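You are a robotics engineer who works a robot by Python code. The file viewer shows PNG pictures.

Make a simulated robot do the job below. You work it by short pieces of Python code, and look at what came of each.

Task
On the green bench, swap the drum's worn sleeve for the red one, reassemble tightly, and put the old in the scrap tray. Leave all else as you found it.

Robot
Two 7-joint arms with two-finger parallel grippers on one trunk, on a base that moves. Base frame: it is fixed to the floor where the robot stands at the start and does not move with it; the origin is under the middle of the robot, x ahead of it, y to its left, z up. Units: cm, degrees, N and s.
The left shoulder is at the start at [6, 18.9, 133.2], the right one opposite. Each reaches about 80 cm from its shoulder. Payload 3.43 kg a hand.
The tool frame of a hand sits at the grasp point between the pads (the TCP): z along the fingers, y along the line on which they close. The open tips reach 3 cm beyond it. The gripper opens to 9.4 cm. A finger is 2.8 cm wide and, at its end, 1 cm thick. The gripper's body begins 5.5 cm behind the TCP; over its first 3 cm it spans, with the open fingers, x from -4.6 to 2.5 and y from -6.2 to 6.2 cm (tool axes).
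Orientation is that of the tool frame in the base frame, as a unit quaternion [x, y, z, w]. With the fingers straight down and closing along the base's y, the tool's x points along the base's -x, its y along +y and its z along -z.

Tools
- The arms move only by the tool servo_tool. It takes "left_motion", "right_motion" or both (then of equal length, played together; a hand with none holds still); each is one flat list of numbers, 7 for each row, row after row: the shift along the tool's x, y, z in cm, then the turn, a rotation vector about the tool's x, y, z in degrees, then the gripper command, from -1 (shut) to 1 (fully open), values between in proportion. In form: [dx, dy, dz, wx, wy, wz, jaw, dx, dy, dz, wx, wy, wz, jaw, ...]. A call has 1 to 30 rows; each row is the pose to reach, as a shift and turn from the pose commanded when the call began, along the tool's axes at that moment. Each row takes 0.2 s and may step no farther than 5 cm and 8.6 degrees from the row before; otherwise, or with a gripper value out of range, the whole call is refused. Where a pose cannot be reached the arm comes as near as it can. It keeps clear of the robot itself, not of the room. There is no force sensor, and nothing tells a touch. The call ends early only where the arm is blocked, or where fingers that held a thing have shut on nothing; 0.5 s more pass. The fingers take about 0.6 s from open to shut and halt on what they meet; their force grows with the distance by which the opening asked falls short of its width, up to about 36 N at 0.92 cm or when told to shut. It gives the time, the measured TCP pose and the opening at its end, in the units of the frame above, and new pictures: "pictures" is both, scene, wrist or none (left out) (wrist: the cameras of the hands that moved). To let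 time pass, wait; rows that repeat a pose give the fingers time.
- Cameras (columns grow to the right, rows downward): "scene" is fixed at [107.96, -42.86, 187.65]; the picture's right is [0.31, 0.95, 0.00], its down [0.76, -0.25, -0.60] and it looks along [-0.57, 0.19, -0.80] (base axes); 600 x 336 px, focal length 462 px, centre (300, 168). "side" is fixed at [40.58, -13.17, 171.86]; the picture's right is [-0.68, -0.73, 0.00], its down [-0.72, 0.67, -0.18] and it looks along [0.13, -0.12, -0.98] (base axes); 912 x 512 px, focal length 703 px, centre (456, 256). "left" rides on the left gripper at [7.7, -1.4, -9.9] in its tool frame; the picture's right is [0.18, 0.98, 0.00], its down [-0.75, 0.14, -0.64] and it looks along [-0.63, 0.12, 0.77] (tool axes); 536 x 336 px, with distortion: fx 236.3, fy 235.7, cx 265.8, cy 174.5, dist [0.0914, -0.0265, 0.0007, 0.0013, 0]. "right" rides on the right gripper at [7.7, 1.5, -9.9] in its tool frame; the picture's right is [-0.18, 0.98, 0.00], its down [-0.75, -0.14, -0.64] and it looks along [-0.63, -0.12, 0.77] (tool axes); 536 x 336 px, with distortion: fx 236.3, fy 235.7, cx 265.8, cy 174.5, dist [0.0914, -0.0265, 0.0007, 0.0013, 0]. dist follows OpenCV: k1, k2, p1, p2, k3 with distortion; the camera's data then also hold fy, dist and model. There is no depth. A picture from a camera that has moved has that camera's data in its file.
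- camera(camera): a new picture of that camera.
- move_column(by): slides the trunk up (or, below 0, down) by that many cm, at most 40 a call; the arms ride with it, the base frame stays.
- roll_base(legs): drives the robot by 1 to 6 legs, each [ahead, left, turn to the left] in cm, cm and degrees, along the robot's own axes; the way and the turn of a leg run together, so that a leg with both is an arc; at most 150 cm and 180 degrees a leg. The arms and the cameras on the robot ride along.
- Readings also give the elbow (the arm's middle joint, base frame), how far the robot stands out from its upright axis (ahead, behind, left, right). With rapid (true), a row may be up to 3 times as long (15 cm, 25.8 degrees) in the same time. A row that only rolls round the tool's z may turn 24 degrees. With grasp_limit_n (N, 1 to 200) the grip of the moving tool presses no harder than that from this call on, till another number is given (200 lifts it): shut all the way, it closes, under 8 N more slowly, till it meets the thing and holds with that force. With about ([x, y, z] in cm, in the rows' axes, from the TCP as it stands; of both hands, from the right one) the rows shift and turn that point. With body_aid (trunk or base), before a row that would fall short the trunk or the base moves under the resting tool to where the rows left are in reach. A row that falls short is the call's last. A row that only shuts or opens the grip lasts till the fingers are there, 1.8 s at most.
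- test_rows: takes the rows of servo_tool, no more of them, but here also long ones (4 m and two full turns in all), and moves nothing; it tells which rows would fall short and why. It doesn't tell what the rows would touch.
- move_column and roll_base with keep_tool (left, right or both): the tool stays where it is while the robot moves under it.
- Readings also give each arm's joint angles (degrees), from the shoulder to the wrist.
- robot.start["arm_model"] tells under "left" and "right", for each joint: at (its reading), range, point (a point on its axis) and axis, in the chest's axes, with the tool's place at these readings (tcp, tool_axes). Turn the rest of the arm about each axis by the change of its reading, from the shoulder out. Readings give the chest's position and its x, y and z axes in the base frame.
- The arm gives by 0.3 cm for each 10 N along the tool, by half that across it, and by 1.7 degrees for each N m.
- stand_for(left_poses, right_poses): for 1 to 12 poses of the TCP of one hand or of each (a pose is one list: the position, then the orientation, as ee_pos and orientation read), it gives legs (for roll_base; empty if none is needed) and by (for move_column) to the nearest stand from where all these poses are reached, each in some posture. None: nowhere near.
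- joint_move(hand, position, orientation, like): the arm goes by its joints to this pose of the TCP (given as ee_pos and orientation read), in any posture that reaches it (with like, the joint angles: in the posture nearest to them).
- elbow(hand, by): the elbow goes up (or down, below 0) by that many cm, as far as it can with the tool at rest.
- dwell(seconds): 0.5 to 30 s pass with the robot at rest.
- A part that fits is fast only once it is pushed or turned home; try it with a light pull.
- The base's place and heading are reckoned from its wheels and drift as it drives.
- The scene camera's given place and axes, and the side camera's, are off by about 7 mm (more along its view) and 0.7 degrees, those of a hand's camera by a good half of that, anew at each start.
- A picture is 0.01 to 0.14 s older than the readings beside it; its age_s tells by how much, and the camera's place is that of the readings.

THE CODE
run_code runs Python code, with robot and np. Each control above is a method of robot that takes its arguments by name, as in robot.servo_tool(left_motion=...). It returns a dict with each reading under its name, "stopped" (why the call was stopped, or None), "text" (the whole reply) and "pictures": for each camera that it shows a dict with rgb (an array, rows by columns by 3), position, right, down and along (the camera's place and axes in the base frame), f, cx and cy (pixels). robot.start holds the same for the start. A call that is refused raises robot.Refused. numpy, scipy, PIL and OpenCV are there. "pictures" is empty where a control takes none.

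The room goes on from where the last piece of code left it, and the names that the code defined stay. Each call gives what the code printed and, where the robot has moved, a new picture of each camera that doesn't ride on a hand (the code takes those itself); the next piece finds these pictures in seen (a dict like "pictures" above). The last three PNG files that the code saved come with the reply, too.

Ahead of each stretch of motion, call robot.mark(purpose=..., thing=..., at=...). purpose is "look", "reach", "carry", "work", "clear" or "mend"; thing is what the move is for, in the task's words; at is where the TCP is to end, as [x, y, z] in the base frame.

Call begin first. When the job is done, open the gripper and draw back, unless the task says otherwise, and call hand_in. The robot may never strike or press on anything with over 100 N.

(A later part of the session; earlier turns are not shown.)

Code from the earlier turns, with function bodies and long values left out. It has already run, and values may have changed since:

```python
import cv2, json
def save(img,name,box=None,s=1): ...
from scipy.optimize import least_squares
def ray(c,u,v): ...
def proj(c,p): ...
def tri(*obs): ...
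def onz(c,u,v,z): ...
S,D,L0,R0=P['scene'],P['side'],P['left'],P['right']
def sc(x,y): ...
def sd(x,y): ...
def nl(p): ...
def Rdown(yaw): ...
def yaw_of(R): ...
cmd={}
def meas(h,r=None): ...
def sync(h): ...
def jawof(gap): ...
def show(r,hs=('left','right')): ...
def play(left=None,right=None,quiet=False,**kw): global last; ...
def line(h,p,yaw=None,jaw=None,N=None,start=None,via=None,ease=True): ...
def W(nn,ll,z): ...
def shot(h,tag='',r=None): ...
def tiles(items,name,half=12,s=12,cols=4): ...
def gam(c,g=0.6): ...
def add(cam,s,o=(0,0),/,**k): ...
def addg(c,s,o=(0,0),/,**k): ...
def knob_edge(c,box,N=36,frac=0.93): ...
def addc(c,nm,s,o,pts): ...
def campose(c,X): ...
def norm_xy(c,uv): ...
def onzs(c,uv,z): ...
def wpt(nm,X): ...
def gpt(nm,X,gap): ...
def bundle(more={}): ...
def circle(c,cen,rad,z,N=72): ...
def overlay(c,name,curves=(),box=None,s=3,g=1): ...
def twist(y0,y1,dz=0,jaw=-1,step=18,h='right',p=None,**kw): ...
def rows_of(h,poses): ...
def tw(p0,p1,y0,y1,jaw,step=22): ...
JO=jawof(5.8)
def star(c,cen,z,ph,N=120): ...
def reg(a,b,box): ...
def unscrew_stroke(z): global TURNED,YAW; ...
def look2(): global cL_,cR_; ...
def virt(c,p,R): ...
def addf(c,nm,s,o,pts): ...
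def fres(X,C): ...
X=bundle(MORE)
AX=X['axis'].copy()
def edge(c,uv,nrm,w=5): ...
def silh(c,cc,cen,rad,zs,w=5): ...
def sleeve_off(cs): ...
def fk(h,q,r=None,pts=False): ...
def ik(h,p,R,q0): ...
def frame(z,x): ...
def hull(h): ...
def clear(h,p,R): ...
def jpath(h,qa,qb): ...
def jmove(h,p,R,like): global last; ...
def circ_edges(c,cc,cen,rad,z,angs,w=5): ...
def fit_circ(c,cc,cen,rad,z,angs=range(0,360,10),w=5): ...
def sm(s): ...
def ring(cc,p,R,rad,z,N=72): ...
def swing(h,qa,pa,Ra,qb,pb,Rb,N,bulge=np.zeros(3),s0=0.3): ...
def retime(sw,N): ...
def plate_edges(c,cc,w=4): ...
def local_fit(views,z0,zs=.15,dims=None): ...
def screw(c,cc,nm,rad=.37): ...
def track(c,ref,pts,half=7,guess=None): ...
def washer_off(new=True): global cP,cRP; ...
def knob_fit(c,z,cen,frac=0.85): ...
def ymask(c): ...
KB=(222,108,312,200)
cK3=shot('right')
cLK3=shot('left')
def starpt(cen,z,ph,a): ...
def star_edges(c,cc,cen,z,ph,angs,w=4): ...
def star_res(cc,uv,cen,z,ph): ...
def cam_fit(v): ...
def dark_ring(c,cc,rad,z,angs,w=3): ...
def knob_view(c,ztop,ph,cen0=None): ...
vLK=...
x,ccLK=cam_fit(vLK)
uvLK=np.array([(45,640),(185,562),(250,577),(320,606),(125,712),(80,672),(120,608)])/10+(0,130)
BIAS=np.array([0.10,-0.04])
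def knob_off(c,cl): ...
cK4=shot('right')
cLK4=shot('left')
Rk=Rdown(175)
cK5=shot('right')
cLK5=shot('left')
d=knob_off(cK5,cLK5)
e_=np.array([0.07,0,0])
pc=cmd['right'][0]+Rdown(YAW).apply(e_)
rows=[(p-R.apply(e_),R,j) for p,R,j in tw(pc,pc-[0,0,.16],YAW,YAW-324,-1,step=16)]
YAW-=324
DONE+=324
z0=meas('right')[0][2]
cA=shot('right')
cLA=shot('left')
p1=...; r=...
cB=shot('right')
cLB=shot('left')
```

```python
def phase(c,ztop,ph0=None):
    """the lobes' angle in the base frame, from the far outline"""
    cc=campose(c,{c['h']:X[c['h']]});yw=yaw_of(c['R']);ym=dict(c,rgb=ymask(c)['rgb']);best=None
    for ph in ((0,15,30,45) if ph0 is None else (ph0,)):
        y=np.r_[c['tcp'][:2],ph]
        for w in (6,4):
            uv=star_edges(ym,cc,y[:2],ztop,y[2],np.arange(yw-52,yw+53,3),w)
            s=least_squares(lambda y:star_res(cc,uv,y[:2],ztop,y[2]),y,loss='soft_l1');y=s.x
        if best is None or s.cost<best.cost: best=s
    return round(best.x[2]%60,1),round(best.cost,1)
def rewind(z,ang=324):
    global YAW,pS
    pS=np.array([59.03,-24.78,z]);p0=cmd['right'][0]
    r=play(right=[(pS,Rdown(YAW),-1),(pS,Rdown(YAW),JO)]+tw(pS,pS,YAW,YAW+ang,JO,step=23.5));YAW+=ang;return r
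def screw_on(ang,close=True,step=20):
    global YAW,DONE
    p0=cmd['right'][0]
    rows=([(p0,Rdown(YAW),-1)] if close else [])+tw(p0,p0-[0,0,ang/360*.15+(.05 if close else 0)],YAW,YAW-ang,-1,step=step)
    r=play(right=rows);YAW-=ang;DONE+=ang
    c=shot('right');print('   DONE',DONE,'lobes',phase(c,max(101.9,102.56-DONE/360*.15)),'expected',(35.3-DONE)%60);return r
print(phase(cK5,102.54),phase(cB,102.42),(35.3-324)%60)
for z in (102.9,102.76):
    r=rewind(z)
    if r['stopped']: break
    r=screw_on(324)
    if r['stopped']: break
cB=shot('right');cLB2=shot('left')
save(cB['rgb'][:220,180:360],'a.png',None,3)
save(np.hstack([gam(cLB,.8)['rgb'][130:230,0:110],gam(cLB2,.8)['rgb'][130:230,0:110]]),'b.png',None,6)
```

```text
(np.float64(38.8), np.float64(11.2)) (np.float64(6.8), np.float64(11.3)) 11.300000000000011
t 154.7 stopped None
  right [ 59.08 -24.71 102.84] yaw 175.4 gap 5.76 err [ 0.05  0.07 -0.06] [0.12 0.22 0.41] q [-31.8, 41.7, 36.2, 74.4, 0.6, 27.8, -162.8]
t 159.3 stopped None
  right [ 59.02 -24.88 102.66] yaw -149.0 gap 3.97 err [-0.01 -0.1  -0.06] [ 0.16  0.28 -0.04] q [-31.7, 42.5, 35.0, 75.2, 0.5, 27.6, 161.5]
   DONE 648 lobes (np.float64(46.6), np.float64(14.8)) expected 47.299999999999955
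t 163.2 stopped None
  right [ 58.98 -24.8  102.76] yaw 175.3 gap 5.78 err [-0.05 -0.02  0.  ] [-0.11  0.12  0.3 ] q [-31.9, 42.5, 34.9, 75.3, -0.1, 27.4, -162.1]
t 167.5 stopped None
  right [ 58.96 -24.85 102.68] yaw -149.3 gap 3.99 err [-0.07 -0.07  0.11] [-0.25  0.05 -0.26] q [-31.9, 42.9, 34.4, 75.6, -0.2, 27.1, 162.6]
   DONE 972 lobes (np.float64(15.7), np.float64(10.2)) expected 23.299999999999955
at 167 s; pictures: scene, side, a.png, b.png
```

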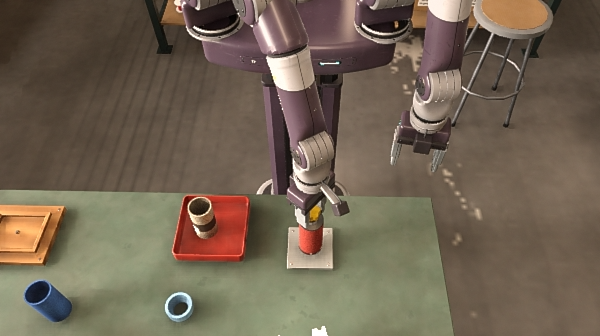

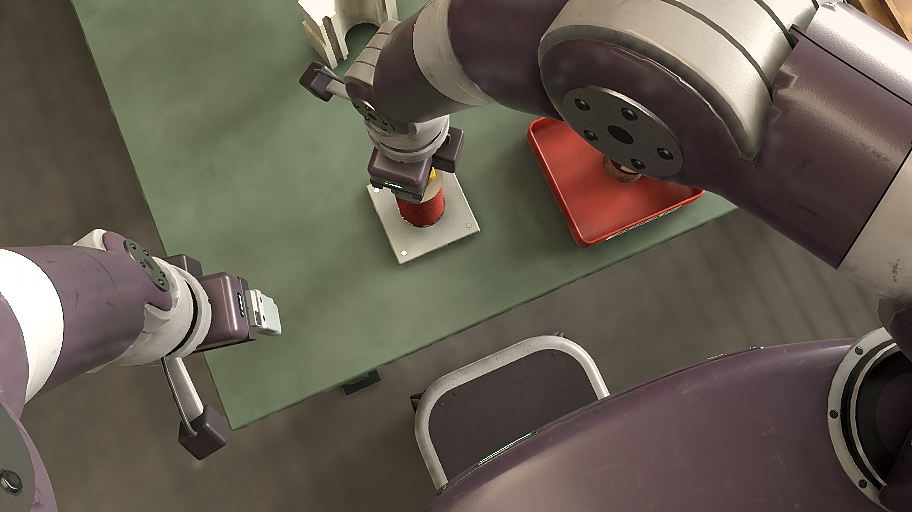

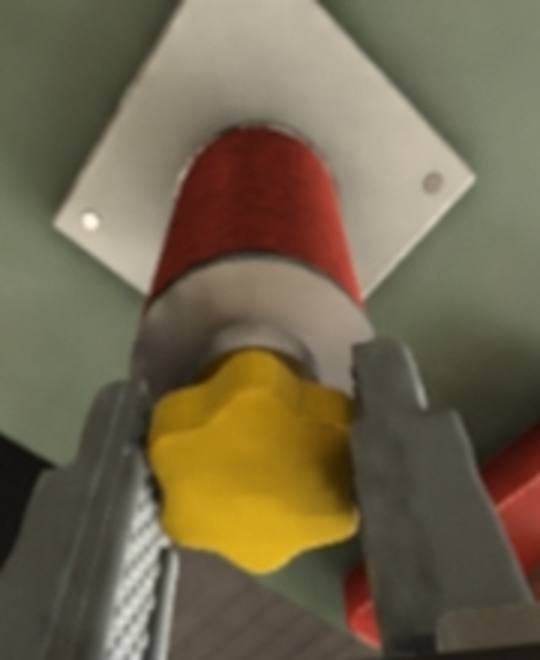

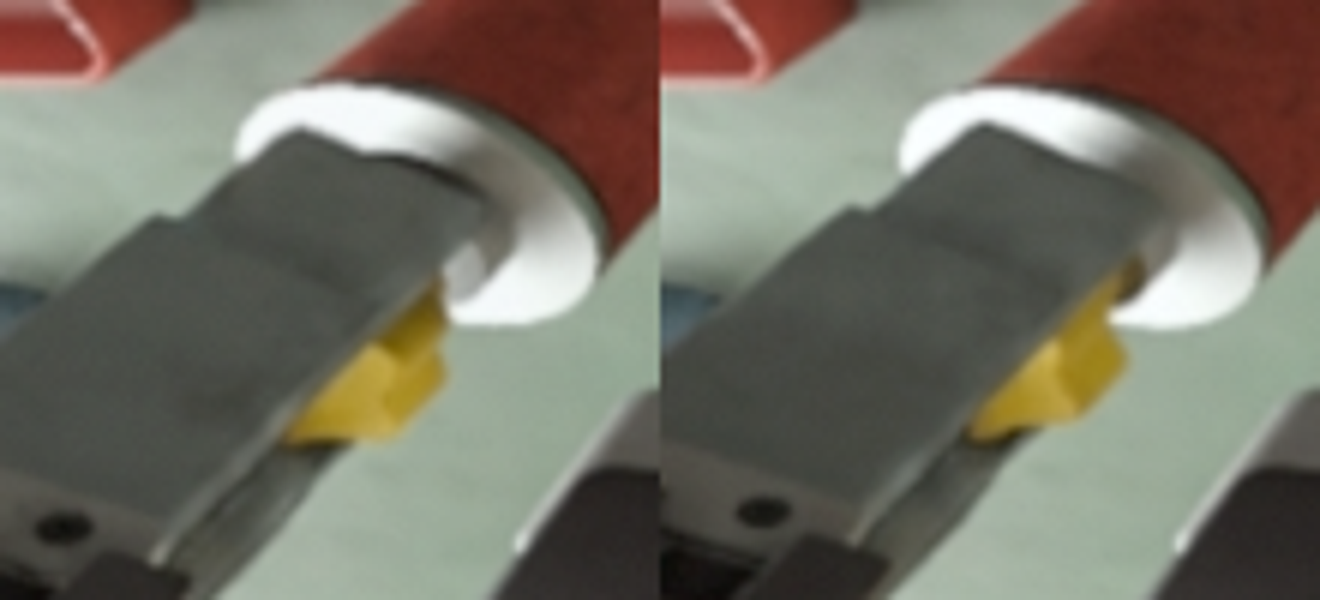

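```python
r=rewind(102.6)
if not r['stopped']: r=screw_on(220)
if not r['stopped']: r=screw_on(104,close=False,step=13)
cB=shot('right');cLB3=shot('left')
save(cB['rgb'][:220,180:360],'a.png',None,3)
save(np.hstack([gam(cLB2,.8)['rgb'][130:230,0:110],gam(cLB3,.8)['rgb'][130:230,0:110]]),'b.png',None,6)
```

```text
t 171.3 stopped None
  right [ 58.85 -24.73 102.71] yaw 175.2 gap 5.81 err [-0.18  0.05  0.11] [-0.23  0.01  0.19] q [-32.0, 41.7, 35.3, 75.4, -0.4, 27.6, -161.6]
t 174.3 stopped None
  right [ 59.01 -24.82 102.49] yaw -45.2 gap 4.05 err [-0.02 -0.04  0.03] [-0.15 -0.06 -0.18] q [-32.0, 42.0, 34.8, 75.7, -0.3, 27.3, 58.5]
   DONE 1192 lobes (np.float64(41.6), np.float64(12.6)) expected 43.299999999999955
t 176.3 stopped None
  right [ 59.   -24.82 102.45] yaw -149.0 gap 4.05 err [-0.03 -0.04  0.04] [-0.03  0.11 -0.04] q [-31.9, 42.2, 34.8, 75.6, -0.1, 27.5, 162.2]
   DONE 1296 lobes (np.float64(55.6), np.float64(18.0)) expected 59.299999999999955
at 176 s; pictures: scene, side, a.png, b.png
```

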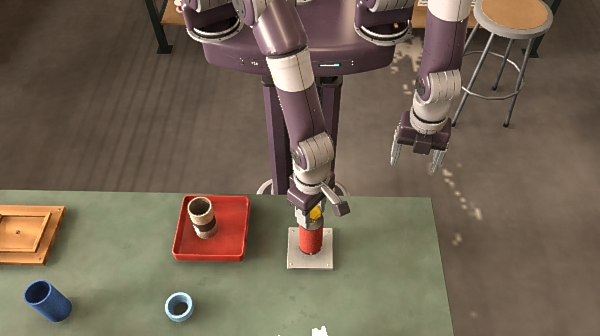

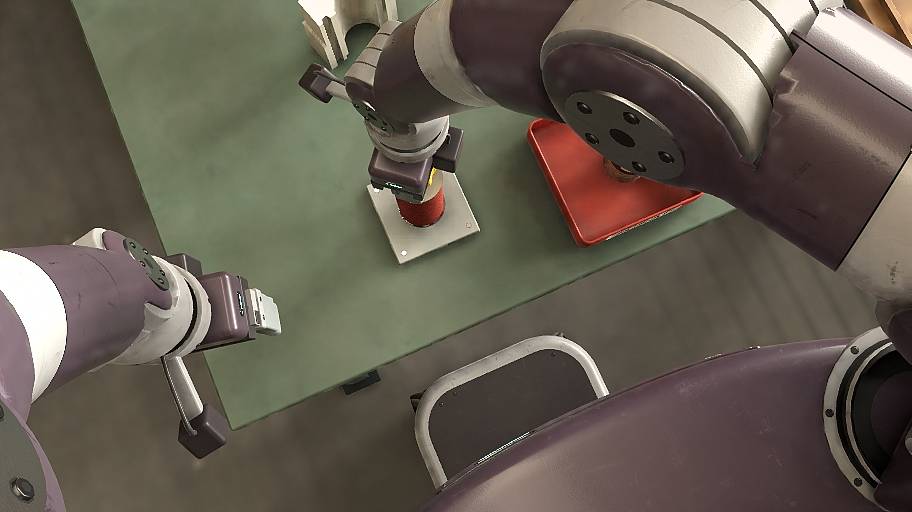

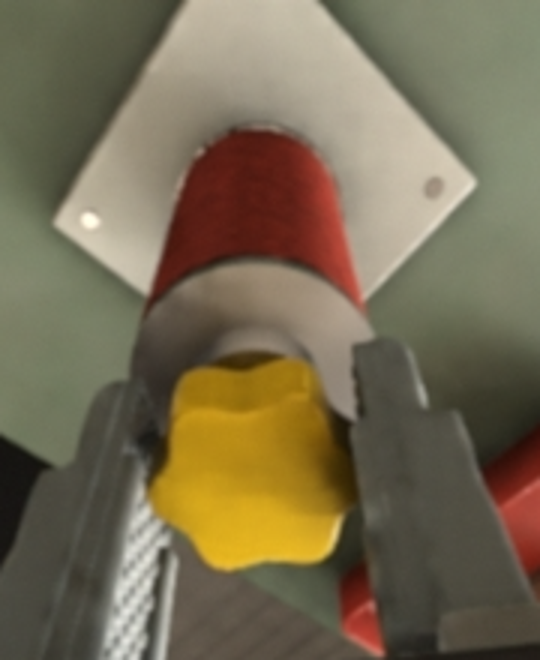

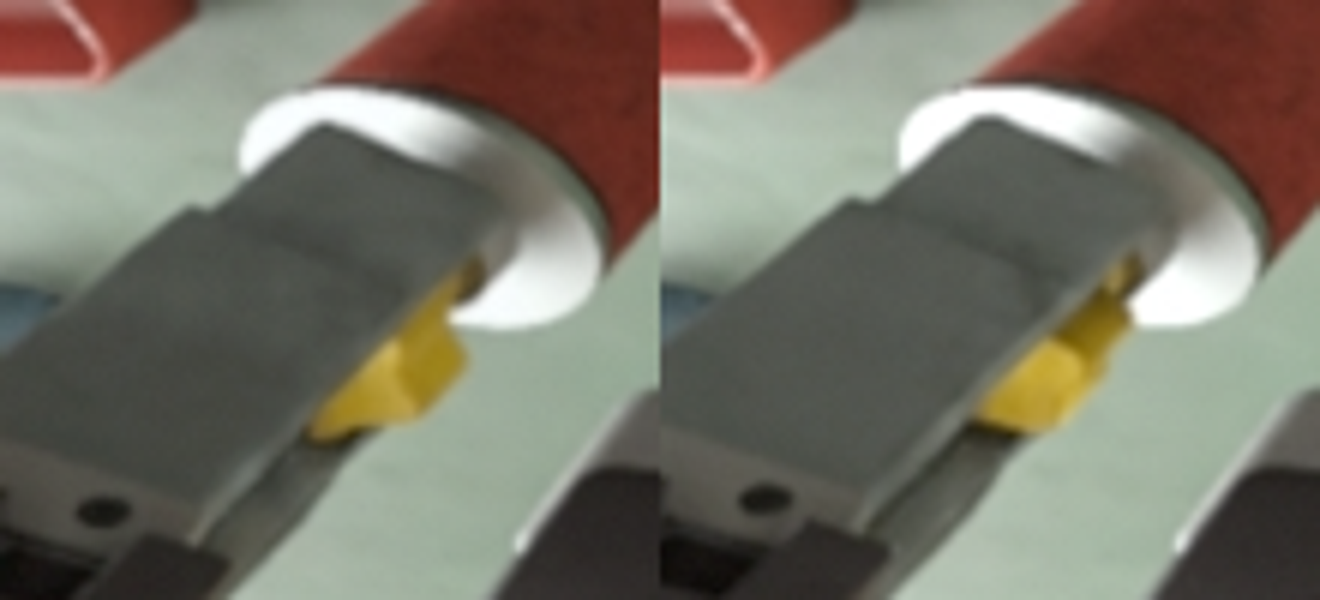

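```python
def inhand():
    c=shot('right');ph,_=phase(c,101.92);return (ph-yaw_of(c['R']))%60,c
def lag(): return (meas('right')[1]*cmd['right'][1].inv()).as_rotvec(degrees=True)[2]
r=rewind(102.42)
r=screw_on(130);h0,cH0=inhand();print('in hand',h0,'lag',lag())
while not r['stopped'] and YAW>-148 and lag()<0.9:
    r=screw_on(min(40,YAW+149),close=False,step=10);h1,cH_=inhand();sl=(h1-h0+10)%60-10;print('   slip %.1f lag %.2f'%(sl,lag()))
    if sl>8: break
cB=shot('right');cLB4=shot('left')
save(np.hstack([cH0['rgb'][:220,180:360],cB['rgb'][:220,180:360]]),'a.png',None,3.5)
save(np.hstack([gam(cLB3,.8)['rgb'][130:230,0:110],gam(cLB4,.8)['rgb'][130:230,0:110]]),'b.png',None,6)
```

```text
t 180.0 stopped None
  right [ 58.99 -24.76 102.37] yaw 175.2 gap 5.88 err [-0.04  0.02 -0.05] [0.02 0.46 0.19] q [-31.8, 42.6, 34.7, 75.1, 0.3, 27.9, -162.5]
t 182.3 stopped None
  right [ 59.07 -24.84 102.32] yaw 45.0 gap 4.05 err [ 0.04 -0.06  0.  ] [0.06 0.15 0.03] q [-31.9, 42.3, 34.8, 75.6, 0.0, 27.2, -31.8]
   DONE 1426 lobes (np.float64(46.8), np.float64(1.3)) expected 49.299999999999955
in hand 1.8718556533793276 lag 0.028225278826913763
t 183.4 stopped None
  right [ 59.11 -24.82 102.31] yaw 5.8 gap 4.05 err [ 0.08 -0.04  0.01] [-0.    0.11  0.84] q [-31.9, 42.5, 34.7, 75.5, 0.0, 27.3, 7.2]
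   DONE 1466 lobes (np.float64(9.8), np.float64(2.1)) expected 9.299999999999955
   slip 2.2 lag 0.84
t 184.6 stopped None
  right [ 59.06 -24.86 102.36] yaw -33.7 gap 4.11 err [ 0.03 -0.08  0.08] [-0.01  0.36  1.28] q [-31.8, 42.8, 34.4, 75.3, 0.2, 27.8, 46.5]
   DONE 1506 lobes (np.float64(55.4), np.float64(9.2)) expected 29.299999999999955
   slip 27.1 lag 1.28
at 185 s; pictures: scene, side, a.png, b.png
```

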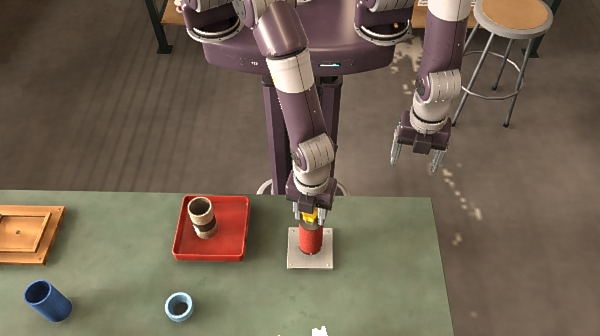

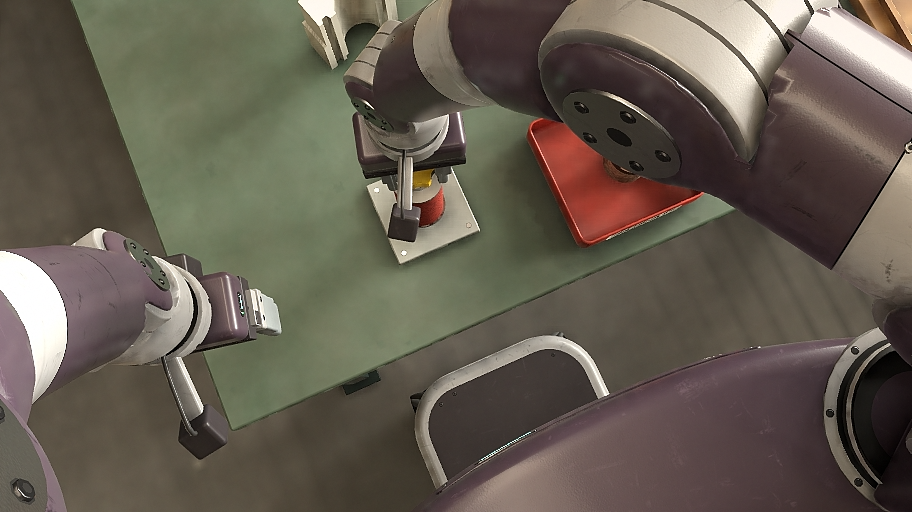

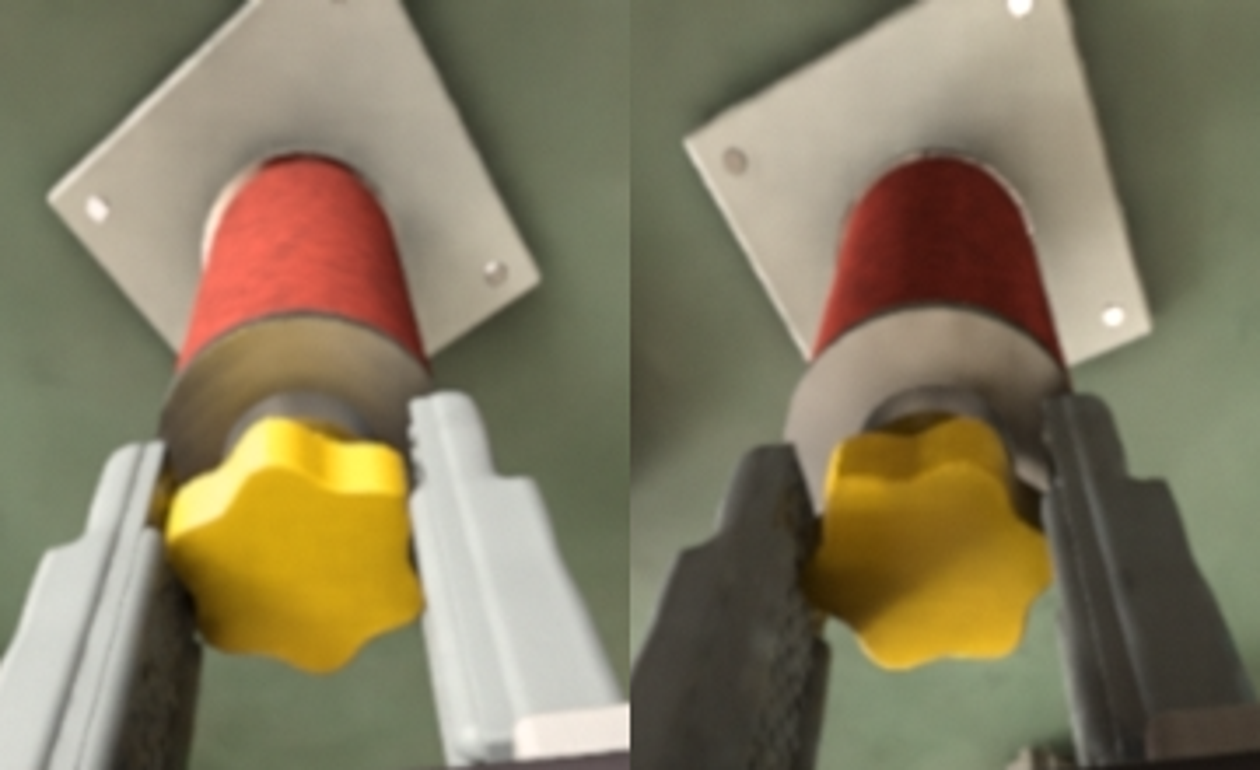

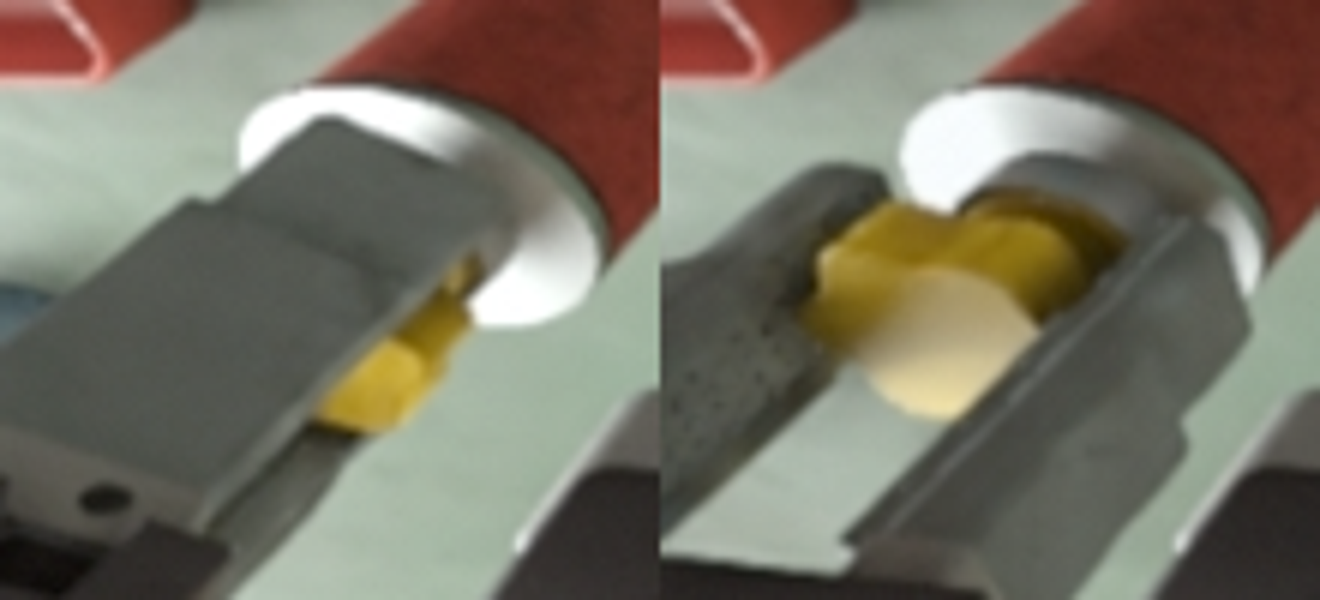

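```python
END=W(55,-27,113)
robot.mark(purpose='clear',thing="the drum's knob",at=[float(x) for x in END])
p0=cmd['right'][0].copy()
rows=[(p0,Rdown(YAW),jawof(7))]
rows+=line('right',END,N=12,jaw=1.0,start=rows[-1],via=[p0+[0,0,8],p0+[0,0,12]])
r=play(right=rows)
cLE=shot('left');cRE=shot('right')
DE=dict(robot.camera(camera='side')['pictures']['side'],h='side');SE=dict(robot.camera(camera='scene')['pictures']['scene'],h='scene')
c2=campose(cLE,{'left':X['left']});_,c2=cam_fit(dict(c=cLE,pts=track(cLE,cLK3,vLK['pts']),fix=[]))
overlay(cLE,'a.png',[star(c2,AX,101.9,55.4),circle(c2,AX,2.82,98.32)],(0,60,180,240),6,g=.8)
save(np.hstack([S['rgb'][195:275,280:340],SE['rgb'][195:275,280:340]]),'b.png',None,11)
save(cv2.absdiff(np.asarray(S['rgb']).astype(np.uint8),np.asarray(SE['rgb']).astype(np.uint8)),'c.png',None,2)
print('tray shift',reg(D,DE,(520,190,715,255)))
```

```text
t 188.4 stopped None
  right [ 42.75 -43.65 112.97] yaw -35.2 gap 9.31 err [-0.09  0.15 -0.03] [ 0.22 -0.07 -0.17] q [1.6, 2.9, 43.3, 114.8, 0.7, 19.1, 14.1]
cam [ 0.03 -0.08  0.03 -0.09 -0.03  0.01] n 4 rms 0.55
tray shift (array([0.23, 0.07], dtype=float32), 0.743)
at 188 s; pictures: scene, side, a.png, b.png, c.png
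```

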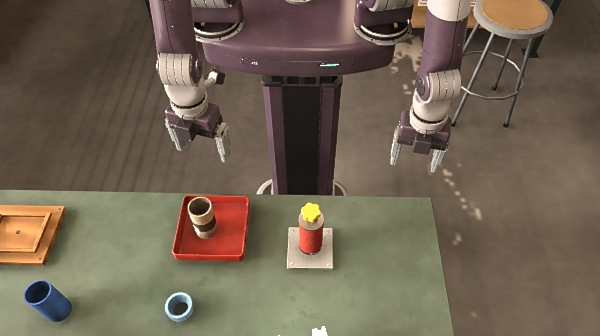

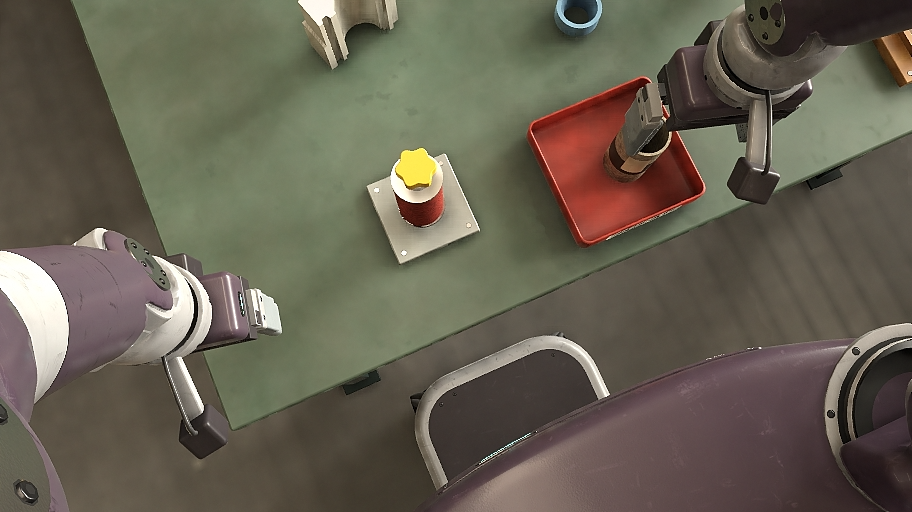

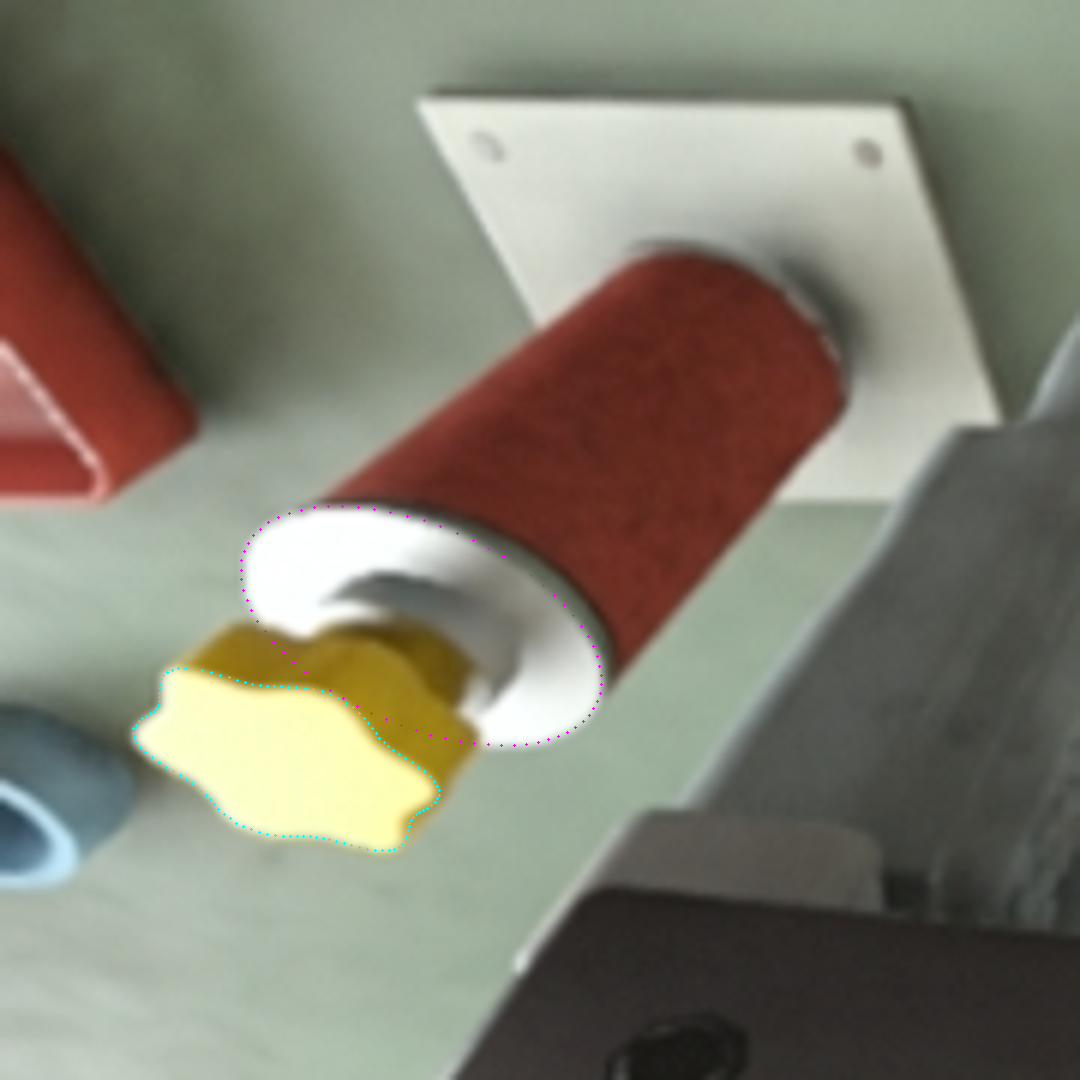

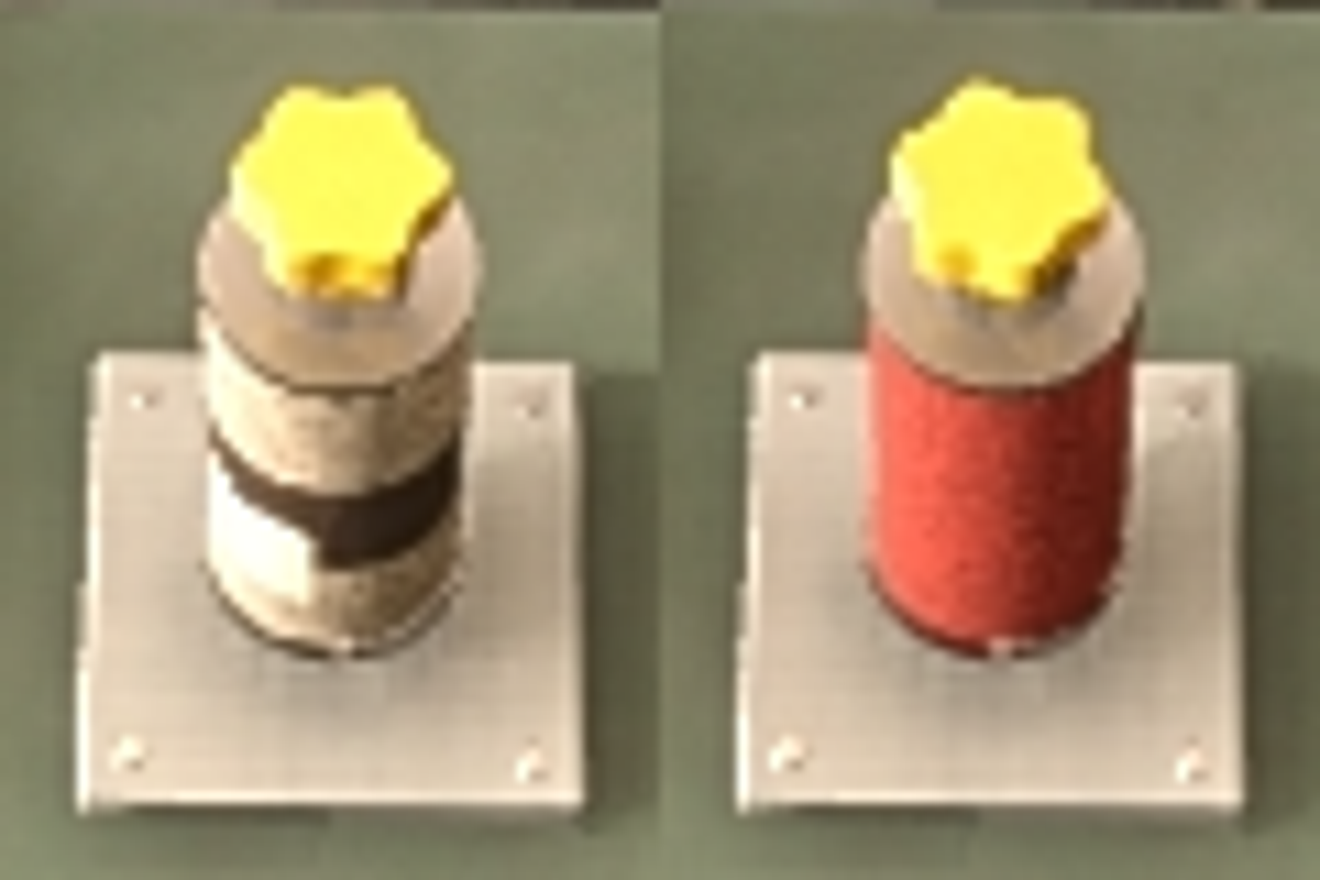

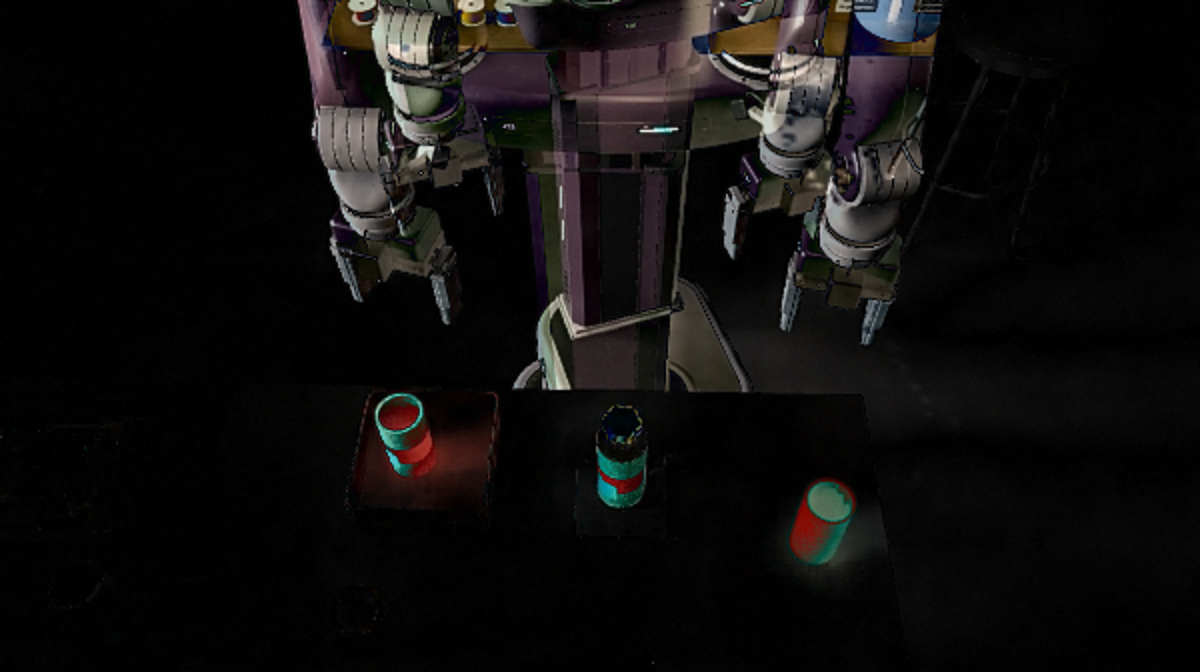

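Request:
hand_in()

```text
Handed in.
```

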